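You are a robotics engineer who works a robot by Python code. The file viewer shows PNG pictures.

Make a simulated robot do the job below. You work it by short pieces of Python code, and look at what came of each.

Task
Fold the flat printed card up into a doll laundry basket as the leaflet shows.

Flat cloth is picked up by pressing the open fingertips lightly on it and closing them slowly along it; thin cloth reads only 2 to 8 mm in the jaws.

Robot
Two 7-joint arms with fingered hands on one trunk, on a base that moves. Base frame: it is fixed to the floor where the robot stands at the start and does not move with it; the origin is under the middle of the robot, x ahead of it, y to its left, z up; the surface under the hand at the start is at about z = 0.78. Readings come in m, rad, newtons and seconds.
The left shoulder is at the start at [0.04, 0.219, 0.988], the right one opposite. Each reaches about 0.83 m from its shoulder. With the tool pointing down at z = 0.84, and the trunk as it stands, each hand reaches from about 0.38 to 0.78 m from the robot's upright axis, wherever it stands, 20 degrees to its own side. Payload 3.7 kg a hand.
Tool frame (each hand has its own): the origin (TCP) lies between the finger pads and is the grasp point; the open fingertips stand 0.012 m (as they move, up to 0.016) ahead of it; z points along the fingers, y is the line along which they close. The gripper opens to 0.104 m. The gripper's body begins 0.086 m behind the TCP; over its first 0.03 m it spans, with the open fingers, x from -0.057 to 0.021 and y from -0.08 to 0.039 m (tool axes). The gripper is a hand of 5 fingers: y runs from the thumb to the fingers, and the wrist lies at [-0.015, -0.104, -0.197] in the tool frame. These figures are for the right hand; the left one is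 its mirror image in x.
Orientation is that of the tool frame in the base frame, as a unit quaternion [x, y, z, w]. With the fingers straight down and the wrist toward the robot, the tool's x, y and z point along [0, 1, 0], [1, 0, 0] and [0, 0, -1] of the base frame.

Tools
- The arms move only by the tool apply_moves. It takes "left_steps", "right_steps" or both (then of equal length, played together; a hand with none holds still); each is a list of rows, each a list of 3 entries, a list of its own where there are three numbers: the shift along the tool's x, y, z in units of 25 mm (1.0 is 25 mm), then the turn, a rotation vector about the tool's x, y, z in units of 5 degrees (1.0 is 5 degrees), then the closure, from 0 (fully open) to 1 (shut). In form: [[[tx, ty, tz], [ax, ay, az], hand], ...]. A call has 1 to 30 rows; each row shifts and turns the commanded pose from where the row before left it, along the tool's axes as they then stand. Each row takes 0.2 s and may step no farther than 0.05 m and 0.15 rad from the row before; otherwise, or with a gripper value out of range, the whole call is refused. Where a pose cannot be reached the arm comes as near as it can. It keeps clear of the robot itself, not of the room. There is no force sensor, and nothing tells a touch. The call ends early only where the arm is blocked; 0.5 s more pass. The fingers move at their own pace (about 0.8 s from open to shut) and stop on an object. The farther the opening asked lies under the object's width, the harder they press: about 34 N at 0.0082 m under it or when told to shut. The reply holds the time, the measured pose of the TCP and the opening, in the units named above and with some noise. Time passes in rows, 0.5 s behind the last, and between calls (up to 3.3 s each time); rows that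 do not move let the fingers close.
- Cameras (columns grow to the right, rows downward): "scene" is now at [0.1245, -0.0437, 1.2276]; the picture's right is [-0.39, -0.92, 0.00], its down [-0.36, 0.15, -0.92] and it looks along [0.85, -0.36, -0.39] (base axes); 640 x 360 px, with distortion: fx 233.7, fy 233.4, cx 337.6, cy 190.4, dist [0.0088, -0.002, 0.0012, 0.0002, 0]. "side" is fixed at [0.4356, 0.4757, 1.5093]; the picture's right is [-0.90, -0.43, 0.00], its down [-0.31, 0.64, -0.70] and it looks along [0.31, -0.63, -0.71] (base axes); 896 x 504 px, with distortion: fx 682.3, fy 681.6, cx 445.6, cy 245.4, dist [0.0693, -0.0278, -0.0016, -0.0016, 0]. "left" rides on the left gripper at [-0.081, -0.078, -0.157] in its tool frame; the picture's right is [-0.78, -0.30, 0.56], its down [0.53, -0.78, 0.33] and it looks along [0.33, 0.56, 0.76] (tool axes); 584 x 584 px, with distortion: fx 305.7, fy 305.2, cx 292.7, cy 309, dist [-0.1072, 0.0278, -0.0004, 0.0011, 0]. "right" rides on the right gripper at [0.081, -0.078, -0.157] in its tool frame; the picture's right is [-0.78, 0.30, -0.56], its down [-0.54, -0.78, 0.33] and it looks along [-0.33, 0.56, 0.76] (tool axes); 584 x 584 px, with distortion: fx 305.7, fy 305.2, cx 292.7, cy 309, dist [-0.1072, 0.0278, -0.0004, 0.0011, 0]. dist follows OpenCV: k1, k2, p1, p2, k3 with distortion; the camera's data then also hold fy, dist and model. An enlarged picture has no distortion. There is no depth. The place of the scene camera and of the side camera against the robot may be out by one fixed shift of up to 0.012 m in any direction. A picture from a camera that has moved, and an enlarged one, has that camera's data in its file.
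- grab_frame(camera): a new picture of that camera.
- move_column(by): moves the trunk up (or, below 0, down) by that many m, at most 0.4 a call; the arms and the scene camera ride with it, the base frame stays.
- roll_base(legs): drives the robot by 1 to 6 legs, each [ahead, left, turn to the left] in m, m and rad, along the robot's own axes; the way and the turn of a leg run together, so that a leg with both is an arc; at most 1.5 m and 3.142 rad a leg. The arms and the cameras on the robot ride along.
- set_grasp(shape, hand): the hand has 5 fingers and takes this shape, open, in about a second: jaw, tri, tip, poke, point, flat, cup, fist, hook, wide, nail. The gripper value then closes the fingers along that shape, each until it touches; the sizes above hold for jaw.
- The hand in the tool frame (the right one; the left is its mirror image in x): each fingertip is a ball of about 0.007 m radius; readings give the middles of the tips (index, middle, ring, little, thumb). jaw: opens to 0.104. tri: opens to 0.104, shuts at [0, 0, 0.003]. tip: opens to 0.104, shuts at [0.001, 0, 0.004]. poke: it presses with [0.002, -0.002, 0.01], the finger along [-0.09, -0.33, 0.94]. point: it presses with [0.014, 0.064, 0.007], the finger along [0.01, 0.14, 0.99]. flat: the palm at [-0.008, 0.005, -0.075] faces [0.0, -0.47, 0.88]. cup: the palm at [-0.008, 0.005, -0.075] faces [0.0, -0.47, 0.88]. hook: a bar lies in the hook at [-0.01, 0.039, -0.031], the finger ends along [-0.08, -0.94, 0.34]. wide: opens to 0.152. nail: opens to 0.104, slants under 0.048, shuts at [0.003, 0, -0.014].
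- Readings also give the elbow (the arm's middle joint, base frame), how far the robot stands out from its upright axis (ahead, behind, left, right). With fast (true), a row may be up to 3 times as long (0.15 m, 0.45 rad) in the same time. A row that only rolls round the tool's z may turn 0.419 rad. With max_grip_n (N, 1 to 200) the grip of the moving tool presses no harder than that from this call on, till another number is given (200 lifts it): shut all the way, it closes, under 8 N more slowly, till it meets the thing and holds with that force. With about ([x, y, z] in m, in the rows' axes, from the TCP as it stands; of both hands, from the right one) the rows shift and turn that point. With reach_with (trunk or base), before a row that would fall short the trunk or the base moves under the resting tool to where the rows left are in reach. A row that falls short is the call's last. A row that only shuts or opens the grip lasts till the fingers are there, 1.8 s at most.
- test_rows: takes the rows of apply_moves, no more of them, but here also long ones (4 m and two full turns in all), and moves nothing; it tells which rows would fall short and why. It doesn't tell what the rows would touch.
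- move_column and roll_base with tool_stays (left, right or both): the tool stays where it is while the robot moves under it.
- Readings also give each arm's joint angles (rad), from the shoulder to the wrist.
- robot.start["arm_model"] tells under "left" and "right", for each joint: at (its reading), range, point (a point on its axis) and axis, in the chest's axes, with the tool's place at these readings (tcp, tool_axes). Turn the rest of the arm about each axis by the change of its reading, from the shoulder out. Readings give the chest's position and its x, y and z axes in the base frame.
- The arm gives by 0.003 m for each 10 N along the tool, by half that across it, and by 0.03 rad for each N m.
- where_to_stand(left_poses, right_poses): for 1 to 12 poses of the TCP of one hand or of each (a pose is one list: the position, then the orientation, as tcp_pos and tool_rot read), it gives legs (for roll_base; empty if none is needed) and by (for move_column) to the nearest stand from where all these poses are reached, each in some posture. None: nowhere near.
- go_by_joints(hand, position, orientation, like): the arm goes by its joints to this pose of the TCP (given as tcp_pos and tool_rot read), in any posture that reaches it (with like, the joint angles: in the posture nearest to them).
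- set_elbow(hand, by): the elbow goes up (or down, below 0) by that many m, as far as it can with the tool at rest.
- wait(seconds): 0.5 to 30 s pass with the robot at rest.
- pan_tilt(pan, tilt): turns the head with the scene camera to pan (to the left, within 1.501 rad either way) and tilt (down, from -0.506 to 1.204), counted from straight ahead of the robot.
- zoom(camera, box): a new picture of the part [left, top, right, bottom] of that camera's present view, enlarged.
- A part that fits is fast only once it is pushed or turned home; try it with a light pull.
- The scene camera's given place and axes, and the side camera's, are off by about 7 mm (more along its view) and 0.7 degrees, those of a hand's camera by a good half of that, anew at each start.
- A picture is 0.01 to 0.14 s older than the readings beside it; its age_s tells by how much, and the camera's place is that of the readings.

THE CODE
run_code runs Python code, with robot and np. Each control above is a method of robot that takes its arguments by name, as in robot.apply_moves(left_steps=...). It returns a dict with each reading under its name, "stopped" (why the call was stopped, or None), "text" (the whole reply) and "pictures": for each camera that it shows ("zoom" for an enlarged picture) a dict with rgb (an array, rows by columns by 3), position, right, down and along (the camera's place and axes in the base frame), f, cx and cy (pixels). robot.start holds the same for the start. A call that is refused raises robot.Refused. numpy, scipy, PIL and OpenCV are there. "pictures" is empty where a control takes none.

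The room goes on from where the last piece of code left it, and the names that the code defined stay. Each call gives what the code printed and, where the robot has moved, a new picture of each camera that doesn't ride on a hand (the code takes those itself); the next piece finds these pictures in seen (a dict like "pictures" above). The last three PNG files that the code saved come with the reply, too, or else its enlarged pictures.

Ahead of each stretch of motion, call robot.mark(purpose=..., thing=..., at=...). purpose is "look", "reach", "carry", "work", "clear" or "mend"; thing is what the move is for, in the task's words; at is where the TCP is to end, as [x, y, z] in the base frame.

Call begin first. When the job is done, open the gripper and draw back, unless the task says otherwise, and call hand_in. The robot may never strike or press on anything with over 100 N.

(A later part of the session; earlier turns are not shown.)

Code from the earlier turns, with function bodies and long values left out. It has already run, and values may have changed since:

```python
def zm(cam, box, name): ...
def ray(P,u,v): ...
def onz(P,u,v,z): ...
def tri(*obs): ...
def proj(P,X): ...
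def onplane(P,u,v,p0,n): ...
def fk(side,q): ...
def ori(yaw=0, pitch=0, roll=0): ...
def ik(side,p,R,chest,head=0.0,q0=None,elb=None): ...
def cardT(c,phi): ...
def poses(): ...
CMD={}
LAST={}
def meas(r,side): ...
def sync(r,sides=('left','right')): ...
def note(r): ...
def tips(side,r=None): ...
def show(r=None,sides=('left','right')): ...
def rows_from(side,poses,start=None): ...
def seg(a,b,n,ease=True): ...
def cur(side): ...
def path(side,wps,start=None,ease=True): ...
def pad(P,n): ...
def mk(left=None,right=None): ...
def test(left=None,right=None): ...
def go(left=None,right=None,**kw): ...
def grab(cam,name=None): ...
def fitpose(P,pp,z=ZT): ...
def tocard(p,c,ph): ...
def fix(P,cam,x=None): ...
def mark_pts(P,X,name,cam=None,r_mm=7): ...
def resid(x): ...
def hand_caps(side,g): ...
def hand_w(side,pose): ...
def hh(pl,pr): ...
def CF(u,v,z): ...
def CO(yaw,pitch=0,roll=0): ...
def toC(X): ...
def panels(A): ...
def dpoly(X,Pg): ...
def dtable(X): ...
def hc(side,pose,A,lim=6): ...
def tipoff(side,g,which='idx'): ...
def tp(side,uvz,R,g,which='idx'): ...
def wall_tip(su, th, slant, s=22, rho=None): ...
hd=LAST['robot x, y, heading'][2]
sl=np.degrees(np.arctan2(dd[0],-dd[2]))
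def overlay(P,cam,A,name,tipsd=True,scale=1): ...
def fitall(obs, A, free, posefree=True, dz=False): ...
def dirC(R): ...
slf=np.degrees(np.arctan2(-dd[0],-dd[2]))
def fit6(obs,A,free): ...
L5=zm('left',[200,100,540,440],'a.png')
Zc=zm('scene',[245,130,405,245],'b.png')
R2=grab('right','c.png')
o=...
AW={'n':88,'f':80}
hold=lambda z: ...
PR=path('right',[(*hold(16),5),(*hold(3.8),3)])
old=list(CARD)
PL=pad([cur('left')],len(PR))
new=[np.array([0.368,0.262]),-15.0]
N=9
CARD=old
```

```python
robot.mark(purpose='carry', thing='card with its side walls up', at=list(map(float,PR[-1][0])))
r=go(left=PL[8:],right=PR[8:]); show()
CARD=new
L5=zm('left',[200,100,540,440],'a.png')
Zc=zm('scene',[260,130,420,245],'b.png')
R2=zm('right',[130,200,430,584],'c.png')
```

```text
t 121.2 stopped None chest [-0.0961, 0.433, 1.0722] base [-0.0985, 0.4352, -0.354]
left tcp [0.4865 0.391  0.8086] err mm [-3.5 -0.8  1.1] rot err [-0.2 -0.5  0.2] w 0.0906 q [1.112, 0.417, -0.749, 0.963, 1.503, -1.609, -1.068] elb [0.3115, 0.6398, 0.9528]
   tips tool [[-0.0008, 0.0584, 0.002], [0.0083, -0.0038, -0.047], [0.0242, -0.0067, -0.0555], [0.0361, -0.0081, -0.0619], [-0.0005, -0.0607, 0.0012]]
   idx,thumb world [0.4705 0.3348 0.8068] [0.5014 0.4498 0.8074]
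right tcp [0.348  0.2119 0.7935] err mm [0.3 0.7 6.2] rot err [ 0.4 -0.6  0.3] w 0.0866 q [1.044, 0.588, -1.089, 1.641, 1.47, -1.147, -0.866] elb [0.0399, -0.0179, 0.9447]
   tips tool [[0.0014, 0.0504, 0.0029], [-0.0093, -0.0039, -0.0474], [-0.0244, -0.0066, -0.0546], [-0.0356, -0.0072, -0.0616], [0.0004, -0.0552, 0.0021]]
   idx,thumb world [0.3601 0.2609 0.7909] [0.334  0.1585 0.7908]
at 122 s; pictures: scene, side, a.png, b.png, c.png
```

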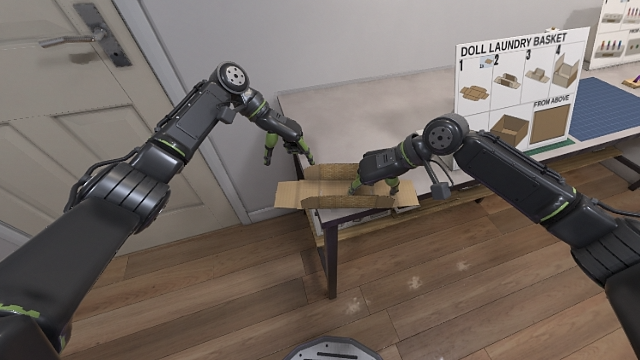

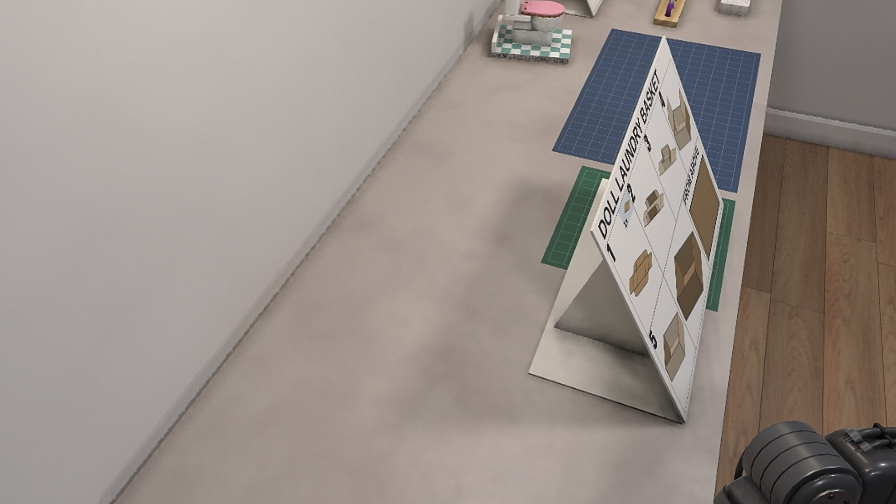

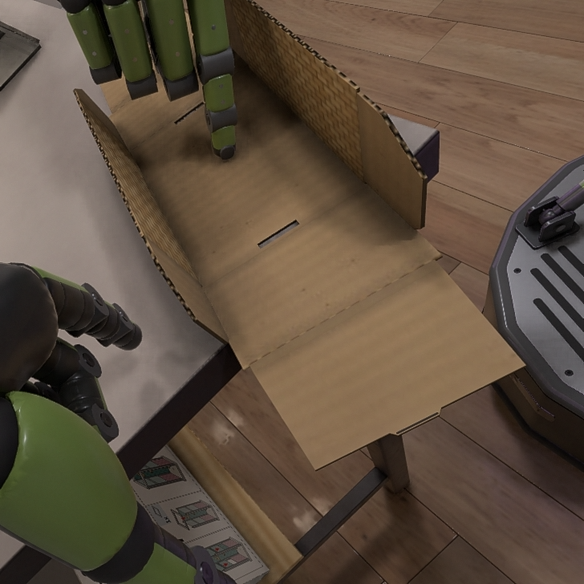

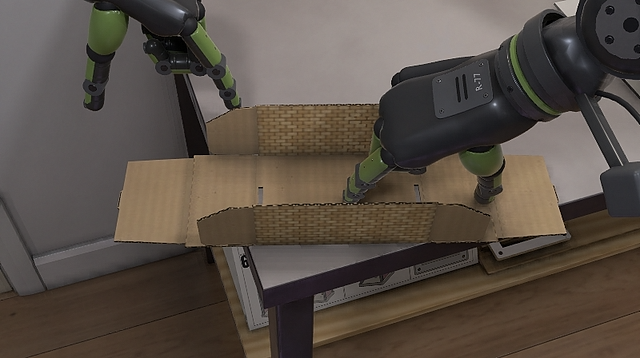

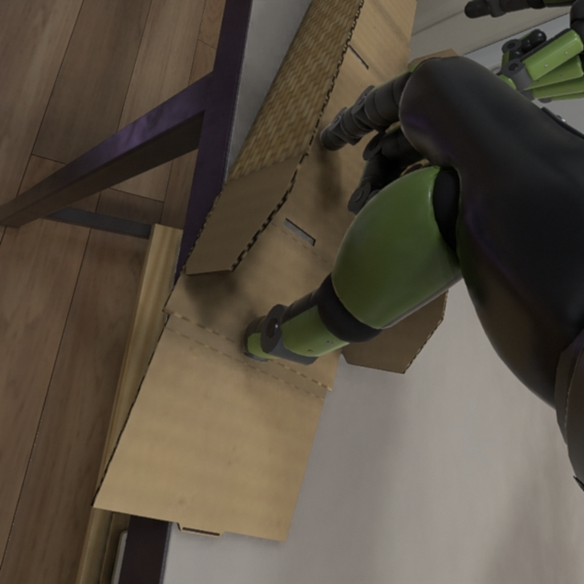

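```python
o=[('left',L5,None,(0,63,0),(278,234)),('left',L5,None,(-40.4,174,0),(525,365)),('left',L5,None,(40.4,174,0),(315,469)),('left',L5,None,(-46.5,119.5,0),(441,257)),('left',L5,None,(46.5,119.5,0),(243,368)),('left',L5,'n',2,(360,92)),('left',L5,'fR',3,(77,90)),
('scene',Zc,None,(-40.4,174,0),(115,240)),('scene',Zc,None,(40.4,174,0),(128,161)),('scene',Zc,None,(-40.4,-174,0),(566,232)),('scene',Zc,None,(40.4,-174,0),(542,156)),('scene',Zc,'f',2,(258,106)),('scene',Zc,'n',2,(255,205)),('scene',Zc,'n',3,(436,204)),('right',R2,None,(-40.4,-174,0),(94,506)),('right',R2,None,(40.4,-174,0),(286,540)),('right',R2,None,(0,-63,0),(300,232))]
CARD,AW=fitall(o,{'n':85,'f':78},['n','f'])
print(toC(tips('right')[[0,4]]),toC(tips('left')[0]),'edge at flap',toC(onz(fix(R2,'right'),170,525,.78)))
def ear_tip(su,sv,al,thw,z=15,rho=30,off=8.3):
    t=np.radians(thw); h=np.array([su*np.cos(t),0,np.sin(t)]); nin=np.array([-su*np.sin(t),0,np.cos(t)]); V=np.array([0,sv,0.]); a=np.radians(al)
    d=V*np.cos(a)+nin*np.sin(a); no=V*np.sin(a)-nin*np.cos(a)
    p=np.array([su*47,sv*65.5,-0.75])+rho*d+off*no
    return p+h*(z-p[2])/h[2]
def push_angle(side,pose,A,key,lo):
    n,X,Rr=hand_w(side,pose); Xc=toC(X)
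    for a in np.arange(lo,181,1.0):
        B=dict(A); B[key]=a; d=dpoly(Xc,panels(B)[key])-Rr*1000-0.75
        if d.min()>-0.3: return a
    return None
Rnow=(*meas(LAST,'right'),0.1)
def ear_path(side,su,sv,thw,als,rolls,pitch=-6):
    out=[]
    for al,ro in zip(als,rolls):
        out.append(tp(side,ear_tip(su,sv,al,thw),CO(-90*sv,pitch,ro),0))
    return out
als=[0,20,42,64,86,106,124,138]
EF=ear_path('left',1,1,AW['f'],als,[8,6,3,0,-3,-6,-8,-8]); EN=ear_path('left',-1,1,AW['n'],als,[-6,-4,-2,0,0,0,0,0])
for key,E in (('fL',EF),('nL',EN)):
    for al,p in zip(als,E):
        a=push_angle('left',p,AW,key,al-3); B=dict(AW); B[key]=a
        if key=='nL': B['fL']=70
        print(key,al,a,toC(p[0]+p[1]@tipoff('left',0)).round(0),hc('left',p,B),hh(p,Rnow))
```

```text
pose [367.8094 269.7903 -13.5972] {'n': 89.1, 'f': 80.4} res [-0.3  0.9 -1.5 -0.3 -0.1 -0.3 -1.1 -0.4  0.2  0.4 -2.2  2.   3.8  4.9  0.4  1.9  1.3  1.9 -1.4  3.1 -0.6  1.8 -1.2  1.4 -1.4  3.  -0.1  1.9  1.1
  0.9  0.8  1.5  0.9  1.4]
[[  -5.3891  -10.4915    9.3656]
 [  -6.6755 -116.0914    9.3169]] [84.5429 87.351  25.2759] edge at flap [ -13.0319 -175.1348   -1.5   ]
fL 0 7.0 [58. 96. 15.] {'fL': ('idx2', 0.2)} (107, 'idx3', 'idx3')
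fL 20 25.0 [47. 97. 15.] {'fL': ('idx2', -0.3)} (103, 'idx3', 'idx3')
fL 42 46.0 [36. 93. 15.] {'fL': ('idx2', 0.1)} (95, 'idx3', 'idx3')
fL 64 66.0 [26. 86. 15.] {'fL': ('idx2', 0.3)} (85, 'idx3', 'idx3')
fL 86 85.0 [20. 76. 15.] {'fL': ('idx3', 0.0)} (74, 'idx3', 'idx3')
fL 106 105.0 [18. 65. 15.] {'fL': ('idx3', 0.0)} (63, 'idx3', 'idx3')
fL 124 123.0 [20. 56. 15.] {'fL': ('idx3', 0.0)} (54, 'idx3', 'idx3')
fL 138 137.0 [23. 49. 15.] {'fL': ('idx3', 0.0)} (49, 'idx3', 'idx3')
nL 0 -1.0 [-56.  96.  15.] {'nL': ('idx3', 0.0)} (101, 'idx3', 'idx2')
nL 20 19.0 [-45.  97.  15.] {'nL': ('idx3', 0.0)} (98, 'idx3', 'idx3')
nL 42 41.0 [-33.  93.  15.] {'nL': ('idx3', 0.0)} (92, 'idx3', 'idx3')
nL 64 63.0 [-24.  86.  15.] {'nL': ('idx3', 0.0)} (83, 'idx3', 'idx3')
nL 86 85.0 [-18.  76.  15.] {'nL': ('idx3', 0.0)} (71, 'idx3', 'idx3')
nL 106 105.0 [-16.  65.  15.] {'nL': ('idx3', 0.0)} (61, 'idx3', 'idx3')
nL 124 124.0 [-18.  56.  15.] {'nL': ('idx2', -0.0)} (51, 'idx3', 'idx3')
nL 138 139.0 [-21.  49.  15.] {'nL': ('idx2', -0.2)} (45, 'idx3', 'idx3')
at 122 s; pictures: none, as the robot has not moved
```

```python
PL=path('left',[(*tp('left',(68,96,16),CO(-90,-6,8),0),3)],ease=False)+EF
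test(left=PL)
robot.mark(purpose='work', thing='far left ear of the card', at=list(map(float,PL[-1][0])))
r=go(left=PL); show()
L5=zm('left',[200,100,540,440],'a.png'); overlay(L5,'left',{**AW,'fL':137},'c.png')
Zc=zm('scene',[260,130,420,245],'b.png')
```

```text
every row is in reach
left fingertips at the last pose, as now bent (base frame): [[0.399, 0.312, 0.796], [0.414, 0.367, 0.852], [0.428, 0.365, 0.863], [0.438, 0.363, 0.871], [0.425, 0.426, 0.809]]
t 127.5 stopped None chest [-0.0966, 0.4332, 1.0722] base [-0.0985, 0.4352, -0.354]
left tcp [0.4115 0.3678 0.8025] err mm [-2.6 -0.1 -2. ] rot err [-0.3 -0.4  0.2] w 0.091 q [0.906, 0.562, -0.794, 1.669, 1.25, -1.431, -0.695] elb [0.28, 0.6928, 0.9138]
   tips tool [[-0.0005, 0.0498, 0.0033], [0.0083, -0.0038, -0.047], [0.0242, -0.0067, -0.0555], [0.0361, -0.0081, -0.0619], [-0.0005, -0.0607, 0.0012]]
   idx,thumb world [0.4009 0.3198 0.7942] [0.4243 0.427  0.8074]
right tcp [0.3479 0.211  0.7924] err mm [ 0.2 -0.2  5.1] rot err [ 0.5 -0.3  0. ] w 0.0831 q [1.044, 0.588, -1.089, 1.639, 1.47, -1.147, -0.867] elb [0.0399, -0.0179, 0.9447]
   tips tool [[-0.0008, 0.0514, 0.0038], [-0.0093, -0.0039, -0.0474], [-0.0244, -0.0066, -0.0546], [-0.0356, -0.0072, -0.0616], [0.002, -0.054, 0.0014]]
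   idx,thumb world [0.3627 0.2603 0.7894] [0.3324 0.1593 0.7901]
at 128 s; pictures: scene, side, a.png, c.png, b.png
```

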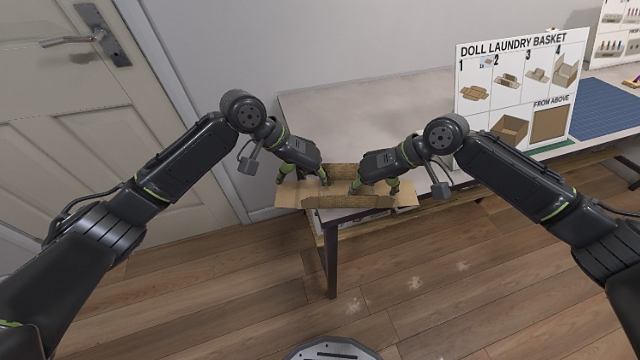

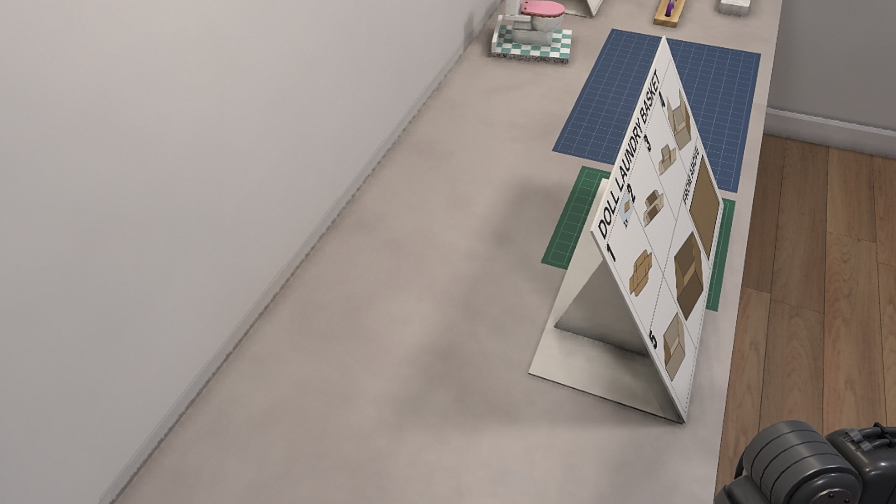

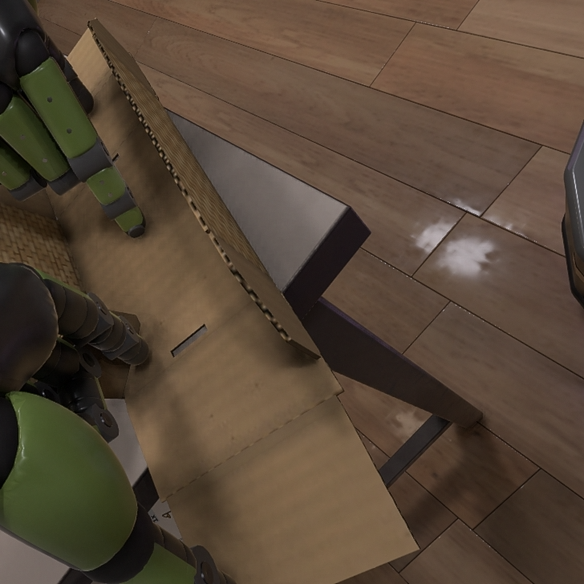

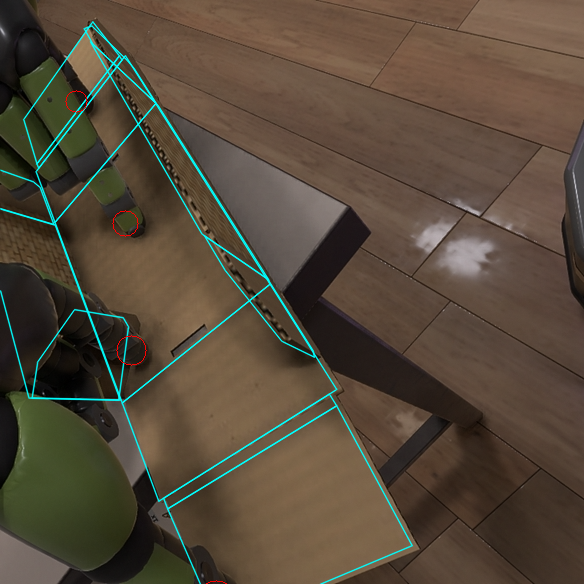

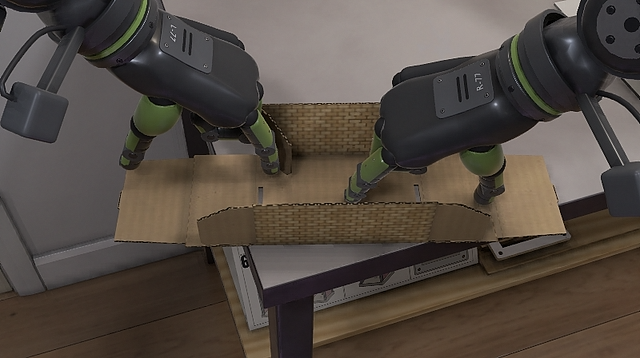

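```python
R0=CO(-90,-6,0)
PL=[tp('left',(19,62,15),CO(-90,-6,-6),0),tp('left',(17,80,15),CO(-90,-6,-3),0),tp('left',(12,100,16),R0,0),tp('left',(-8,116,17),R0,0),tp('left',(-36,122,17),CO(-90,-6,-2),0),tp('left',(-60,118,16),CO(-90,-6,-4),0),tp('left',(-66,104,15),CO(-90,-6,-6),0)]
for p in PL: print(hc('left',p,{**AW,'fL':70}))
EN=[]
for al,ro,dv in zip(als,[-6,-4,-2,0,0,0,0,0],[0,0,-1,-2,-3,-5,-6,-7]):
    EN.append(tp('left',ear_tip(-1,1,al,AW['n'])+[0,dv,0],CO(-90,-6,ro),0))
PL+=EN
test(left=PL)
robot.mark(purpose='work', thing='near left ear of the card', at=list(map(float,PL[-1][0])))
r=go(left=PL); show()
L5=zm('left',[200,100,540,440],'a.png')
Zc=zm('scene',[260,130,420,245],'b.png'); overlay(Zc,'scene',{**AW,'fL':70,'nL':135},'c.png')
```

```text
{'fL': ('mid', 1.0)}
{'fL': ('idx2', -6.3)}
{}
{}
{}
{}
{}
every row is in reach
left fingertips at the last pose, as now bent (base frame): [[0.357, 0.324, 0.794], [0.377, 0.368, 0.851], [0.393, 0.367, 0.86], [0.403, 0.365, 0.866], [0.383, 0.429, 0.809]]
t 133.9 stopped None chest [-0.0965, 0.4325, 1.071] base [-0.0985, 0.4352, -0.354]
left tcp [0.3704 0.3714 0.8035] err mm [-0.3  0.2 -1.1] rot err [-0.2 -0.5  0. ] w 0.0988 q [0.899, 0.567, -0.808, 1.726, 1.337, -1.501, -0.581] elb [0.2797, 0.6965, 0.9152]
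   tips tool [[-0.0012, 0.0612, 0.0008], [0.0083, -0.0038, -0.047], [0.0242, -0.0067, -0.0555], [0.0361, -0.0081, -0.0619], [0.0001, -0.0595, 0.0021]]
   idx,thumb world [0.355  0.3126 0.7963] [0.3844 0.4291 0.8076]
right tcp [0.3479 0.2108 0.7924] err mm [ 0.2 -0.4  5.1] rot err [ 0.5 -0.3  0. ] w 0.084 q [1.044, 0.59, -1.087, 1.639, 1.471, -1.148, -0.867] elb [0.0361, -0.0245, 0.9445]
   tips tool [[-0.0003, 0.05, 0.0044], [-0.0093, -0.0039, -0.0474], [-0.0244, -0.0066, -0.0546], [-0.0356, -0.0072, -0.0616], [0.0021, -0.0537, 0.0015]]
   idx,thumb world [0.362  0.2588 0.7887] [0.3324 0.1594 0.79  ]
at 134 s; pictures: scene, side, a.png, b.png, c.png
```

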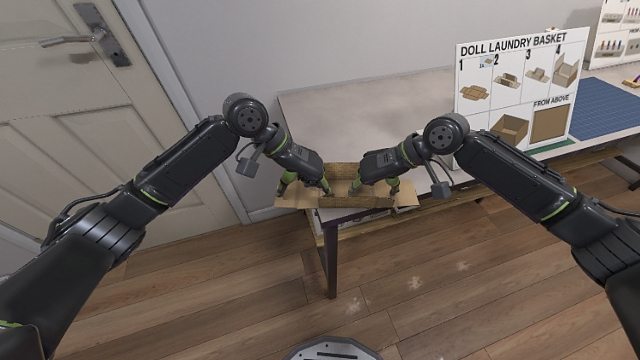

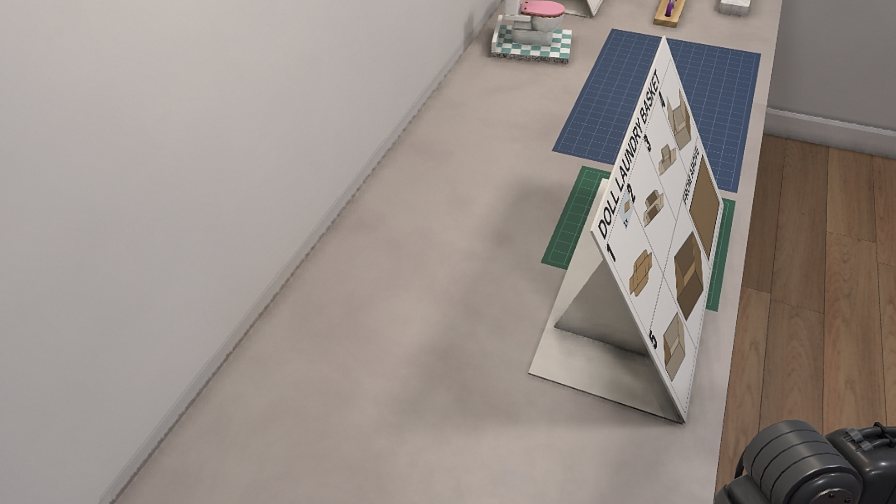

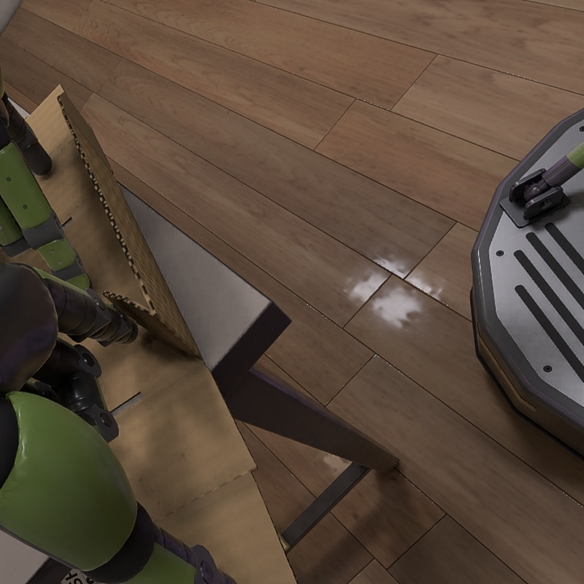

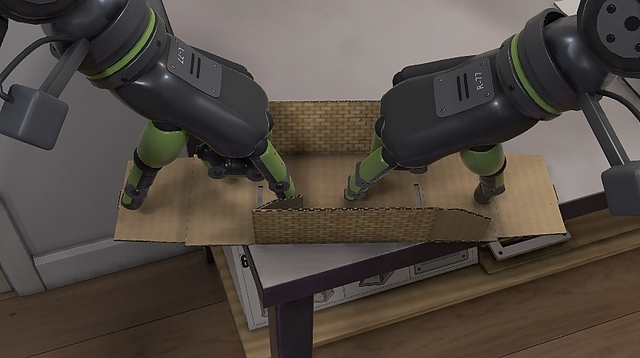

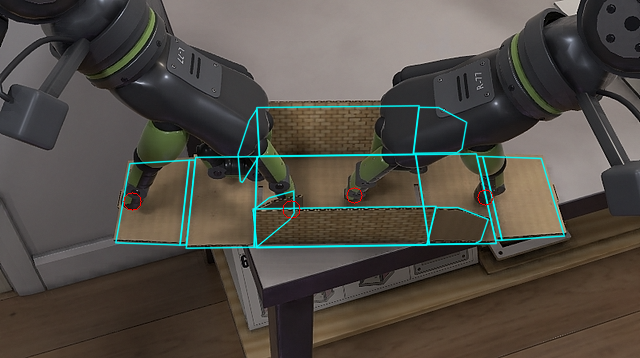

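```python
LF=np.array([[0.368,-0.038,0.78],[0.512,-0.012,1.052],[0.538,-0.43,1.045],[0.39,-0.44,0.78]]); LB=np.array([[0.512,-0.012,1.052],[0.56,-0.022,0.78],[0.585,-0.43,0.78],[0.538,-0.43,1.045]])
def dleaf(side,pose,q0=None):
    n,X,Rr=hand_w(side,pose)
    q,e,er,pt=ik(side,pose[0],pose[1],np.array(LAST['chest position']),hd,q0 if q0 is not None else LAST[side+'_joint angles'])
    arm=np.array([pt[3]+(pt[5]-pt[3])*s for s in np.linspace(0,1,12)])
    X=np.r_[X,arm]; Rr=np.r_[Rr,np.full(12,0.05)]
    return round(min((dpoly(X,LF)-Rr).min(),(dpoly(X,LB)-Rr).min())*1000), round(e*1000,1), round(q[3],2), round(q[5],2)
A1={'n':88,'f':78,'fL':70,'nL':72}
Lh=lambda v,z: tp('left',(-4,v,z),CO(-90,-9,-10),0)
PL=[tp('left',(-16,52,15),CO(-90,-7,0),0),tp('left',(-8,60,16),CO(-90,-8,-4),0),tp('left',(1,58,17),CO(-90,-9,-8),0),Lh(44,18),Lh(28,18),Lh(10,18),Lh(-4,17),Lh(-8,12),Lh(-8,6),Lh(-8,3.3)]
Rp=lambda u,v,z,yaw=90,ro=6: tp('right',(u,v,z),CO(yaw,-6,ro),0)
PR=[cur('right')]*3+[tp('right',(-6,-4,14),CO(90,-3,12),0),Rp(-4,-28,18,88,10),Rp(-2,-60,18,86,8),Rp(2,-92,18,84,4),Rp(14,-116,18,82,0),Rp(40,-123,18,80,-3),Rp(64,-119,17,80,-6),Rp(70,-104,16,80,-8)]
for a,b in zip(pad(PL,len(PR)),PR): print(hc('left',a,A1),hc('right',b,A1),hh(a,b),dleaf('right',b))
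ERf=[];ERn=[]
for al,ro,dv in zip(als,[-8,-6,-3,0,3,6,8,8],[0,0,1,2,3,4,5,5]):
    p=tp('right',ear_tip(1,-1,al,78)+[0,dv,0],CO(80,-6,ro),0); ERf.append(p)
    a=push_angle('right',p,A1,'fR',al-3); print(al,a,hc('right',p,{**A1,'fR':a}),hh(PL[-1],p),dleaf('right',p))
test(left=PL,right=PR+ERf)
```

```text
{} {'floor': ('idx3', -3.2), 'eR': ('th3', -3.7), 'sR': ('th3', -3.7), 'pR': ('th3', -1.9), 'table': ('th3', -2.2)} (45, 'idx3', 'idx3') (164, np.float64(0.0), np.float64(1.61), np.float64(-1.15))
{'nL': ('idx2', 3.9)} {'floor': ('idx3', -3.2), 'eR': ('th3', -3.7), 'sR': ('th3', -3.7), 'pR': ('th3', -1.9), 'table': ('th3', -2.2)} (52, 'idx3', 'idx3') (164, np.float64(0.0), np.float64(1.61), np.float64(-1.15))
{} {'floor': ('idx3', -3.2), 'eR': ('th3', -3.7), 'sR': ('th3', -3.7), 'pR': ('th3', -1.9), 'table': ('th3', -2.2)} (51, 'idx3', 'idx3') (164, np.float64(0.0), np.float64(1.61), np.float64(-1.15))
{} {} (34, 'idx3', 'idx3') (174, np.float64(0.0), np.float64(1.63), np.float64(-1.21))
{} {} (42, 'idx3', 'idx3') (169, np.float64(0.0), np.float64(1.62), np.float64(-1.27))
{} {} (56, 'idx3', 'idx3') (144, np.float64(0.0), np.float64(1.6), np.float64(-1.29))
{} {} (74, 'idx3', 'idx3') (119, np.float64(0.0), np.float64(1.51), np.float64(-1.35))
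{'floor': ('idx3', 5.0)} {} (96, 'idx3', 'idx3') (98, np.float64(0.0), np.float64(1.38), np.float64(-1.41))
{'floor': ('idx3', -1.0), 'table': ('idx3', 0.5)} {} (110, 'idx3', 'idx3') (71, np.float64(0.0), np.float64(1.18), np.float64(-1.46))
{'floor': ('idx3', -3.7), 'table': ('idx3', -2.2)} {} (117, 'idx3', 'idx3') (43, np.float64(0.0), np.float64(0.92), np.float64(-1.52))
{'floor': ('idx3', -3.7), 'table': ('idx3', -2.2)} {} (108, 'idx3', 'idx3') (36, np.float64(0.0), np.float64(0.82), np.float64(-1.55))
0 9.0 {'fR': ('idx2', -0.1)} (94, 'idx3', 'idx3') (47, np.float64(0.0), np.float64(0.93), np.float64(-1.53))
20 28.0 {'fR': ('idx2', 0.1)} (89, 'idx3', 'idx3') (64, np.float64(0.0), np.float64(1.07), np.float64(-1.49))
42 49.0 {'fR': ('idx2', 0.1)} (80, 'idx3', 'idx3') (85, np.float64(0.0), np.float64(1.23), np.float64(-1.43))
64 70.0 {'fR': ('idx2', 0.1)} (69, 'idx3', 'idx3') (105, np.float64(0.0), np.float64(1.36), np.float64(-1.38))
86 91.0 {'fR': ('idx3', 0.1)} (56, 'idx3', 'idx3') (124, np.float64(0.0), np.float64(1.46), np.float64(-1.33))
106 112.0 {'fR': ('idx3', -0.1)} (45, 'idx3', 'idx3') (139, np.float64(0.0), np.float64(1.53), np.float64(-1.28))
124 130.0 {'fR': ('idx3', -0.2)} (36, 'idx2', 'idx3') (147, np.float64(0.0), np.float64(1.56), np.float64(-1.26))
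138 143.0 {'fR': ('idx3', 0.1)} (32, 'idx2', 'idx3') (150, np.float64(0.0), np.float64(1.54), np.float64(-1.26))
every row is in reach
left fingertips at the last pose, as now bent (base frame): [[0.36, 0.263, 0.784], [0.371, 0.316, 0.843], [0.385, 0.314, 0.855], [0.394, 0.312, 0.863], [0.384, 0.377, 0.802]]
right fingertips at the last pose, as now bent (base frame): [[0.377, 0.214, 0.794], [0.358, 0.169, 0.852], [0.37, 0.161, 0.862], [0.38, 0.157, 0.871], [0.332, 0.121, 0.808]]
at 137 s; pictures: scene, side
```

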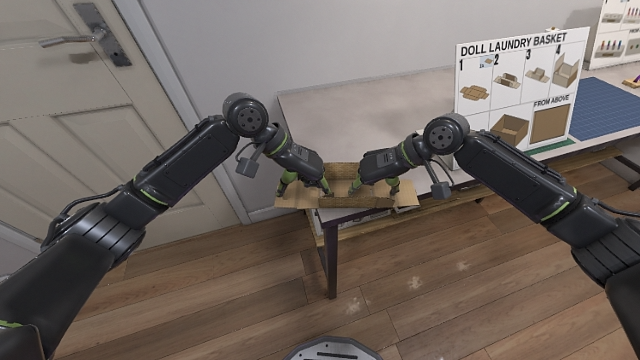

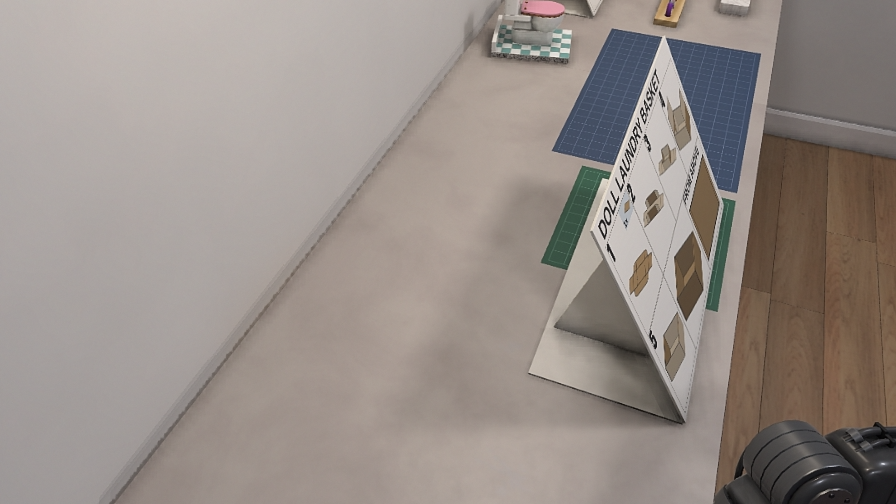

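```python
PR=[cur('right')]*3+[tp('right',(-6,-4,14),CO(90,-3,12),0),Rp(-4,-28,18,86,10),Rp(-2,-60,18,82,8),Rp(2,-92,18,78,4),Rp(14,-116,18,75,0),Rp(40,-124,18,73,-3),Rp(65,-120,17,72,-6),Rp(73,-104,16,72,-8)]
for a,b in zip(pad(PL,len(PR))[6:],PR[6:]): print(hc('right',b,A1),dleaf('right',b))
robot.mark(purpose='reach', thing='far right ear of the card', at=list(map(float,PR[-1][0])))
r=go(left=PL,right=PR); show()
Zc=zm('scene',[260,130,420,245],'b.png'); overlay(Zc,'scene',A1,'c.png')
R2=zm('right',[130,100,430,400],'a.png')
```

```text
{} (129, np.float64(0.0), np.float64(1.59), np.float64(-1.3))
{} (110, np.float64(0.0), np.float64(1.47), np.float64(-1.35))
{} (80, np.float64(0.0), np.float64(1.28), np.float64(-1.4))
{} (55, np.float64(0.0), np.float64(1.07), np.float64(-1.44))
{} (48, np.float64(0.0), np.float64(0.97), np.float64(-1.46))
t 139.4 stopped None chest [-0.0971, 0.4329, 1.0716] base [-0.0985, 0.4353, -0.354]
left tcp [0.3713 0.3175 0.7975] err mm [-2.3 -1.3  1.8] rot err [-1.1 -0.2 -0.3] w 0.0988 q [0.925, 0.452, -0.902, 1.745, 1.103, -1.429, -0.515] elb [0.2822, 0.6591, 0.9074]
   tips tool [[-0.0002, 0.0589, 0.002], [0.0083, -0.0038, -0.047], [0.0242, -0.0067, -0.0555], [0.0361, -0.0081, -0.0619], [0.0001, -0.0595, 0.0021]]
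   idx,thumb world [0.3592 0.2607 0.7875] [0.3843 0.3753 0.8036]
right tcp [0.3852 0.1004 0.8064] err mm [ 0.  -1.6  0.9] rot err [-0.1  0.   0.3] w 0.0982 q [1.232, 0.463, -1.063, 0.998, 1.637, -1.461, -0.899] elb [0.0851, 0.0007, 0.9865]
   tips tool [[-0.0002, 0.0577, 0.0014], [-0.0093, -0.0039, -0.0474], [-0.0244, -0.0066, -0.0546], [-0.0356, -0.0072, -0.0616], [-0.0008, -0.0602, 0.0011]]
   idx,thumb world [0.4142 0.1497 0.799 ] [0.3554 0.0484 0.8115]
at 139 s; pictures: scene, side, b.png, c.png, a.png
```

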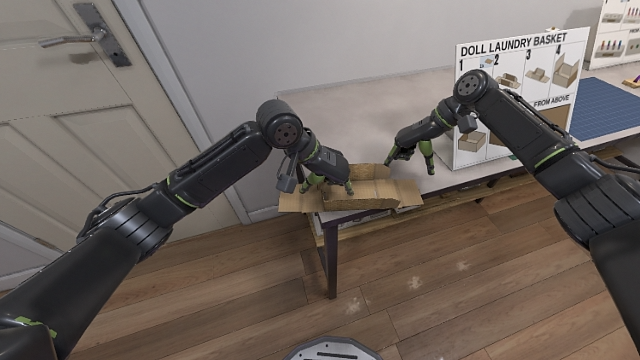

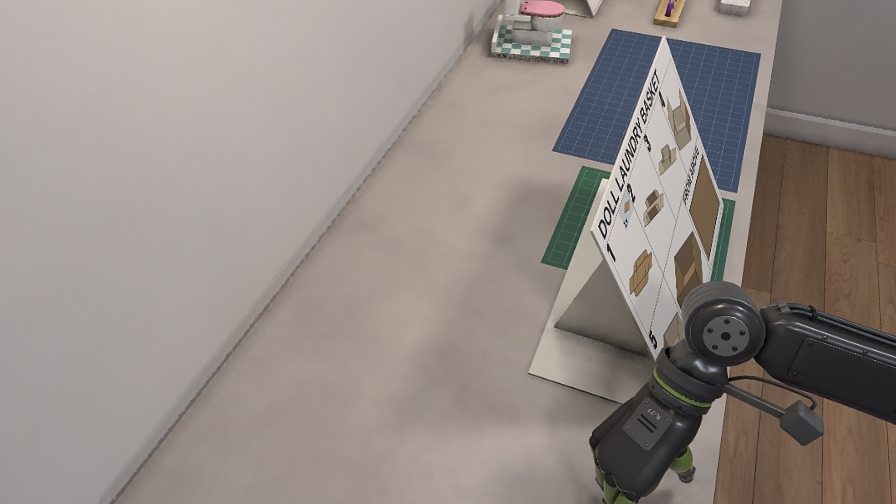

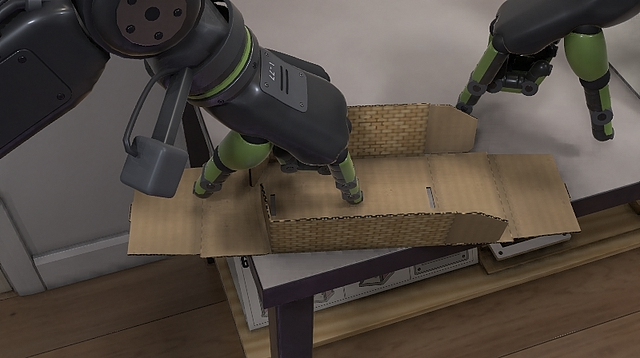

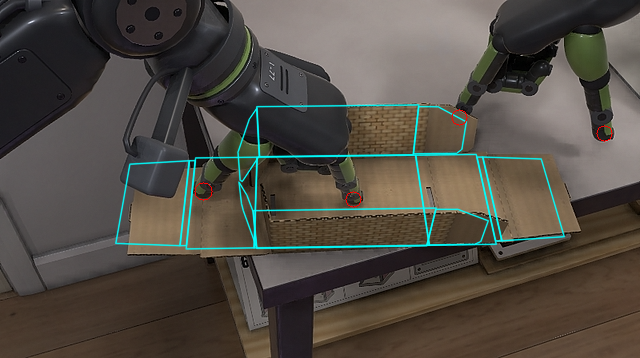

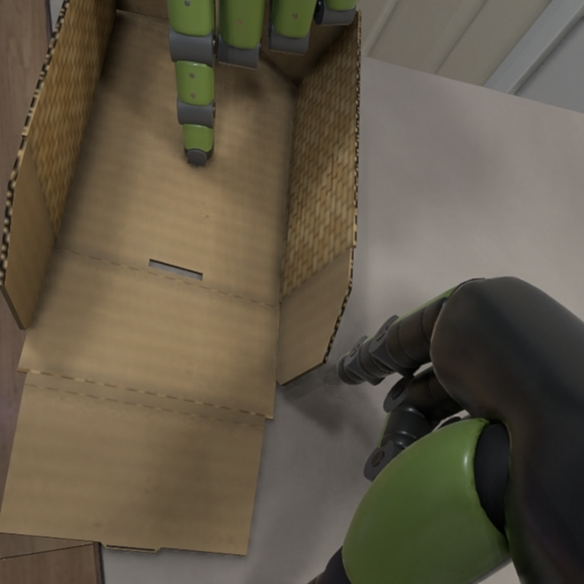

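```python
o=[('scene',Zc,None,(-40.4,174,0),(127,254)),('scene',Zc,None,(-40.4,-174,0),(580,229)),('scene',Zc,None,(40.4,-174,0),(552,154)),('scene',Zc,'f',3,(428,103)),('scene',Zc,'n',2,(270,221)),('scene',Zc,'n',3,(450,212)),('scene',Zc,None,(0,-63,0),(431,197)),
('right',R2,None,(-40.4,-174,0),(0,531)),('right',R2,None,(40.4,-174,0),(247,554)),('right',R2,None,(0,-63,0),(176,269)),('right',R2,None,(46.5,-119.5,0),(273,417)),('right',R2,None,(-46.5,-119.5,0),(19,371)),('right',R2,'f',3,(355,246)),('right',R2,'f',2,(361,13))]
CARD,AW=fitall(o,{'n':85,'f':78},['n','f'])
print(toC(tips('right')[[0,4]]),toC(tips('left')[[0,4]]),'edge at flap',toC(onz(fix(R2,'right'),101,545,.78)))
```

```text
pose [361.465  260.8444 -11.215 ] {'n': 85.1, 'f': 77.5} res [ 1.5  0.3 -1.8  2.6 -1.9  0.9 -0.1  1.9 -0.1 -0.3  2.5 -0.2 -1.7  1.   0.8 -0.3  0.3 -0.5  0.7  0.7  0.3  0.2  0.9 -0.3 -0.2  1.4 -1.1  2.1]
[[  73.3394  -98.7215   17.4678]
 [  35.3313 -209.624    29.9926]] [[ -2.2287  -0.5828   5.9767]
 [  0.1541 116.6914  22.0935]] edge at flap [ -10.452  -175.6898   -1.5   ]
at 139 s; pictures: none, as the robot has not moved
```

```python
A1={'n':85,'f':77.5,'fL':70,'nL':85}
ERf=[]
for al,ro,dv,yw in zip(als,[-8,-6,-3,0,3,6,8,8],[0,0,0,1,2,3,3,3],[72,73,75,77,79,80,80,80]):
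    p=tp('right',ear_tip(1,-1,al,77.5)+[0,dv,0],CO(yw,-6,ro),0); ERf.append(p)
    a=push_angle('right',p,A1,'fR',al-3); print(al,a,hc('right',p,{**A1,'fR':a}),hh((*meas(LAST,'left'),0),p),dleaf('right',p)[0])
PR=[tp('right',(66,-96,16),CO(71,-6,-8),0)]+ERf
robot.mark(purpose='work', thing='far right ear of the card', at=list(map(float,PR[-1][0])))
r=go(left=path('left',[(CMD['left'][0]+[0,0,-0.001],None,None,1)]),right=PR); show()
Zc=zm('scene',[260,130,420,245],'b.png'); overlay(Zc,'scene',{**A1,'fR':138},'b.png')
L5=zm('left',[200,130,440,370],'a.png')
```

```text
0 10.0 {'fR': ('idx2', -0.2)} (100, 'idx3', 'idx3') 56
20 29.0 {'fR': ('idx2', 0.0)} (95, 'idx3', 'idx3') 69
42 48.0 {'fR': ('idx2', -0.3)} (88, 'idx3', 'idx3') 85
64 69.0 {'fR': ('idx2', 0.2)} (77, 'idx3', 'idx3') 102
86 89.0 {'fR': ('idx3', 0.1)} (64, 'idx3', 'idx3') 117
106 110.0 {'fR': ('idx3', -0.2)} (52, 'idx3', 'idx3') 127
124 127.0 {'fR': ('idx3', -0.3)} (44, 'idx3', 'idx3') 135
138 141.0 {'fR': ('idx3', 0.2)} (39, 'idx3', 'idx3') 139
t 141.7 stopped None chest [-0.0959, 0.4326, 1.0746] base [-0.0985, 0.4352, -0.354]
left tcp [0.3712 0.3174 0.7987] err mm [-2.4 -1.4  4. ] rot err [-1.2 -0.3 -0.2] w 0.0907 q [0.922, 0.452, -0.901, 1.745, 1.101, -1.422, -0.515] elb [0.2822, 0.6591, 0.9074]
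   tips tool [[-0.0001, 0.0581, 0.002], [0.0083, -0.0038, -0.047], [0.0242, -0.0067, -0.0555], [0.0361, -0.0081, -0.0619], [0.0001, -0.0595, 0.0021]]
   idx,thumb world [0.3594 0.2613 0.7889] [0.3841 0.3752 0.8047]
right tcp [0.3515 0.1589 0.8049] err mm [-2.4  0.7  0.4] rot err [ 0.1 -0.1 -0.1] w 0.0988 q [1.126, 0.609, -1.096, 1.548, 1.468, -1.267, -0.784] elb [0.0385, -0.0272, 0.9666]
   tips tool [[0.0017, 0.0607, 0.0022], [-0.0093, -0.0039, -0.0474], [-0.0244, -0.0066, -0.0546], [-0.0356, -0.0072, -0.0616], [-0.0008, -0.0602, 0.0011]]
   idx,thumb world [0.3729 0.2151 0.7964] [0.3297 0.103  0.81  ]
at 142 s; pictures: scene, side, b.png, a.png
```

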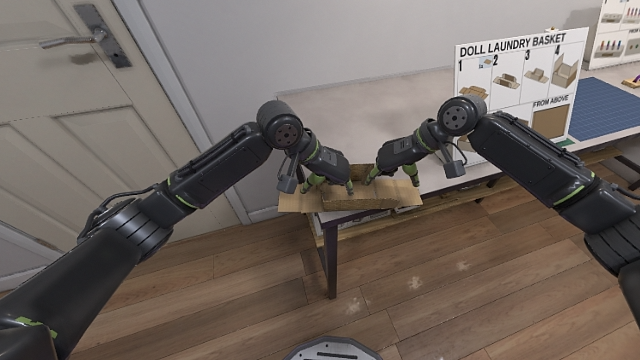

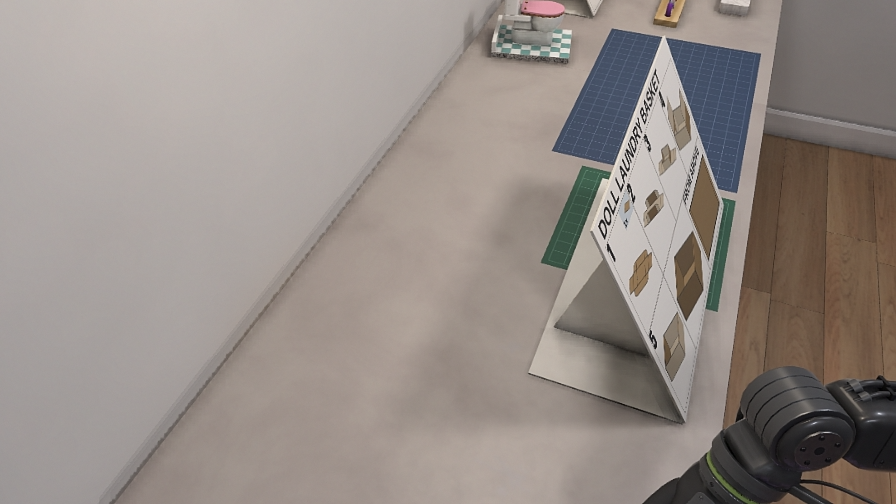

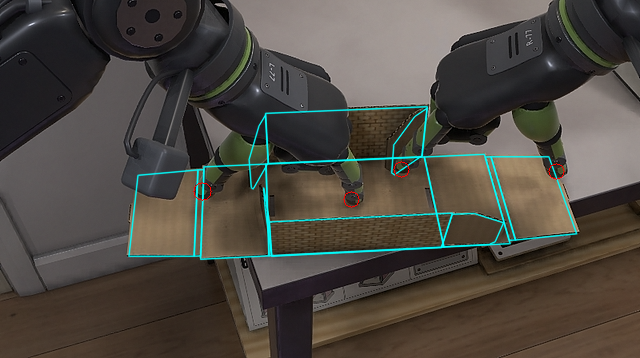

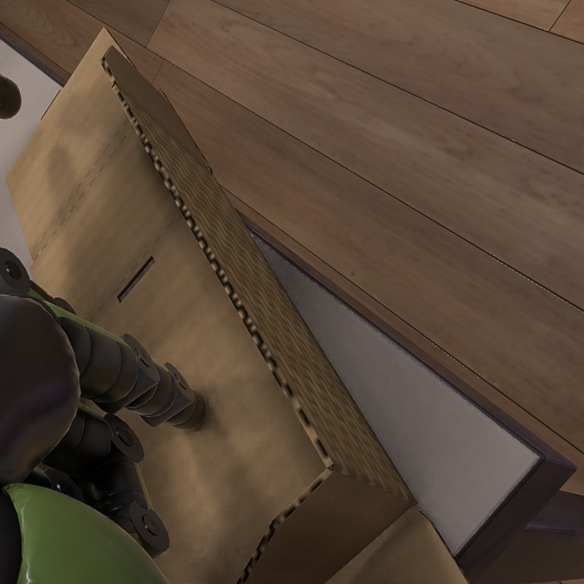

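```python
A1['fR']=72
PR=[Rp(18,-62,15,80,6),Rp(14,-80,15,82,4),Rp(8,-100,16,84,2),Rp(-10,-116,17,86,2),Rp(-37,-122,17,88,4),Rp(-61,-118,16,88,6),Rp(-67,-104,15,88,8)]
for p in PR: print(hc('right',p,A1))
ERn=[]
for al,ro,dv in zip(als,[8,6,4,2,0,0,0,0],[0,0,0,1,2,3,3,3]):
    p=tp('right',ear_tip(-1,-1,al,85)+[0,dv,0],CO(88,-6,ro),0); ERn.append(p)
    a=push_angle('right',p,A1,'nR',al-3); print(al,a,hc('right',p,{**A1,'nR':a}),hh((*meas(LAST,'left'),0),p))
PR+=ERn
test(right=PR)
robot.mark(purpose='work', thing='near right ear of the card', at=list(map(float,PR[-1][0])))
r=go(right=PR); show()
Zc=zm('scene',[260,130,420,245],'b.png'); overlay(Zc,'scene',{**A1,'nR':138},'b.png')
L5=zm('left',[200,130,440,370],'a.png')
```

```text
{'fR': ('mid', 2.0)}
{'fR': ('idx3', -5.7)}
{}
{}
{}
{}
{}
0 -1.0 {'nR': ('idx3', 0.0)} (94, 'idx2', 'idx3')
20 19.0 {'nR': ('idx3', 0.0)} (91, 'idx2', 'idx3')
42 41.0 {'nR': ('idx3', 0.0)} (84, 'idx2', 'idx3')
64 65.0 {'nR': ('idx3', 0.2)} (74, 'idx3', 'idx3')
86 89.0 {'nR': ('idx3', 0.1)} (62, 'idx3', 'idx3')
106 110.0 {'nR': ('idx3', -0.2)} (50, 'idx3', 'idx3')
124 128.0 {'nR': ('idx2', 0.1)} (41, 'idx3', 'idx3')
138 142.0 {'nR': ('idx2', 0.1)} (35, 'idx3', 'idx3')
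every row is in reach
right fingertips at the last pose, as now bent (base frame): [[0.329, 0.218, 0.795], [0.326, 0.163, 0.851], [0.34, 0.157, 0.86], [0.352, 0.154, 0.867], [0.304, 0.106, 0.809]]
t 147.9 stopped None chest [-0.0981, 0.4323, 1.0717] base [-0.0985, 0.4352, -0.354]
left tcp [0.3706 0.3143 0.7988] err mm [-3.  -4.5  4.1] rot err [-1.8 -0.3 -0.1] w 0.0914 q [0.925, 0.45, -0.897, 1.747, 1.103, -1.422, -0.511] elb [0.2853, 0.6579, 0.9053]
   tips tool [[0.0002, 0.0522, 0.0042], [0.0083, -0.0038, -0.047], [0.0242, -0.0067, -0.0555], [0.0361, -0.0081, -0.0619], [0.0001, -0.0595, 0.0021]]
   idx,thumb world [0.3609 0.2639 0.7882] [0.3834 0.3722 0.8042]
right tcp [0.3163 0.1638 0.8038] err mm [-1.5 -0.5 -0.8] rot err [ 0.1 -0.2  0. ] w 0.0903 q [1.131, 0.609, -1.089, 1.529, 1.614, -1.41, -0.89] elb [0.0418, -0.0285, 0.9669]
   tips tool [[0.0007, 0.0539, 0.0028], [-0.0093, -0.0039, -0.0474], [-0.0244, -0.0066, -0.0546], [-0.0356, -0.0072, -0.0616], [-0.0008, -0.0602, 0.0011]]
   idx,thumb world [0.3278 0.2159 0.7955] [0.3033 0.1052 0.8089]
at 149 s; pictures: scene, side, b.png, a.png
```

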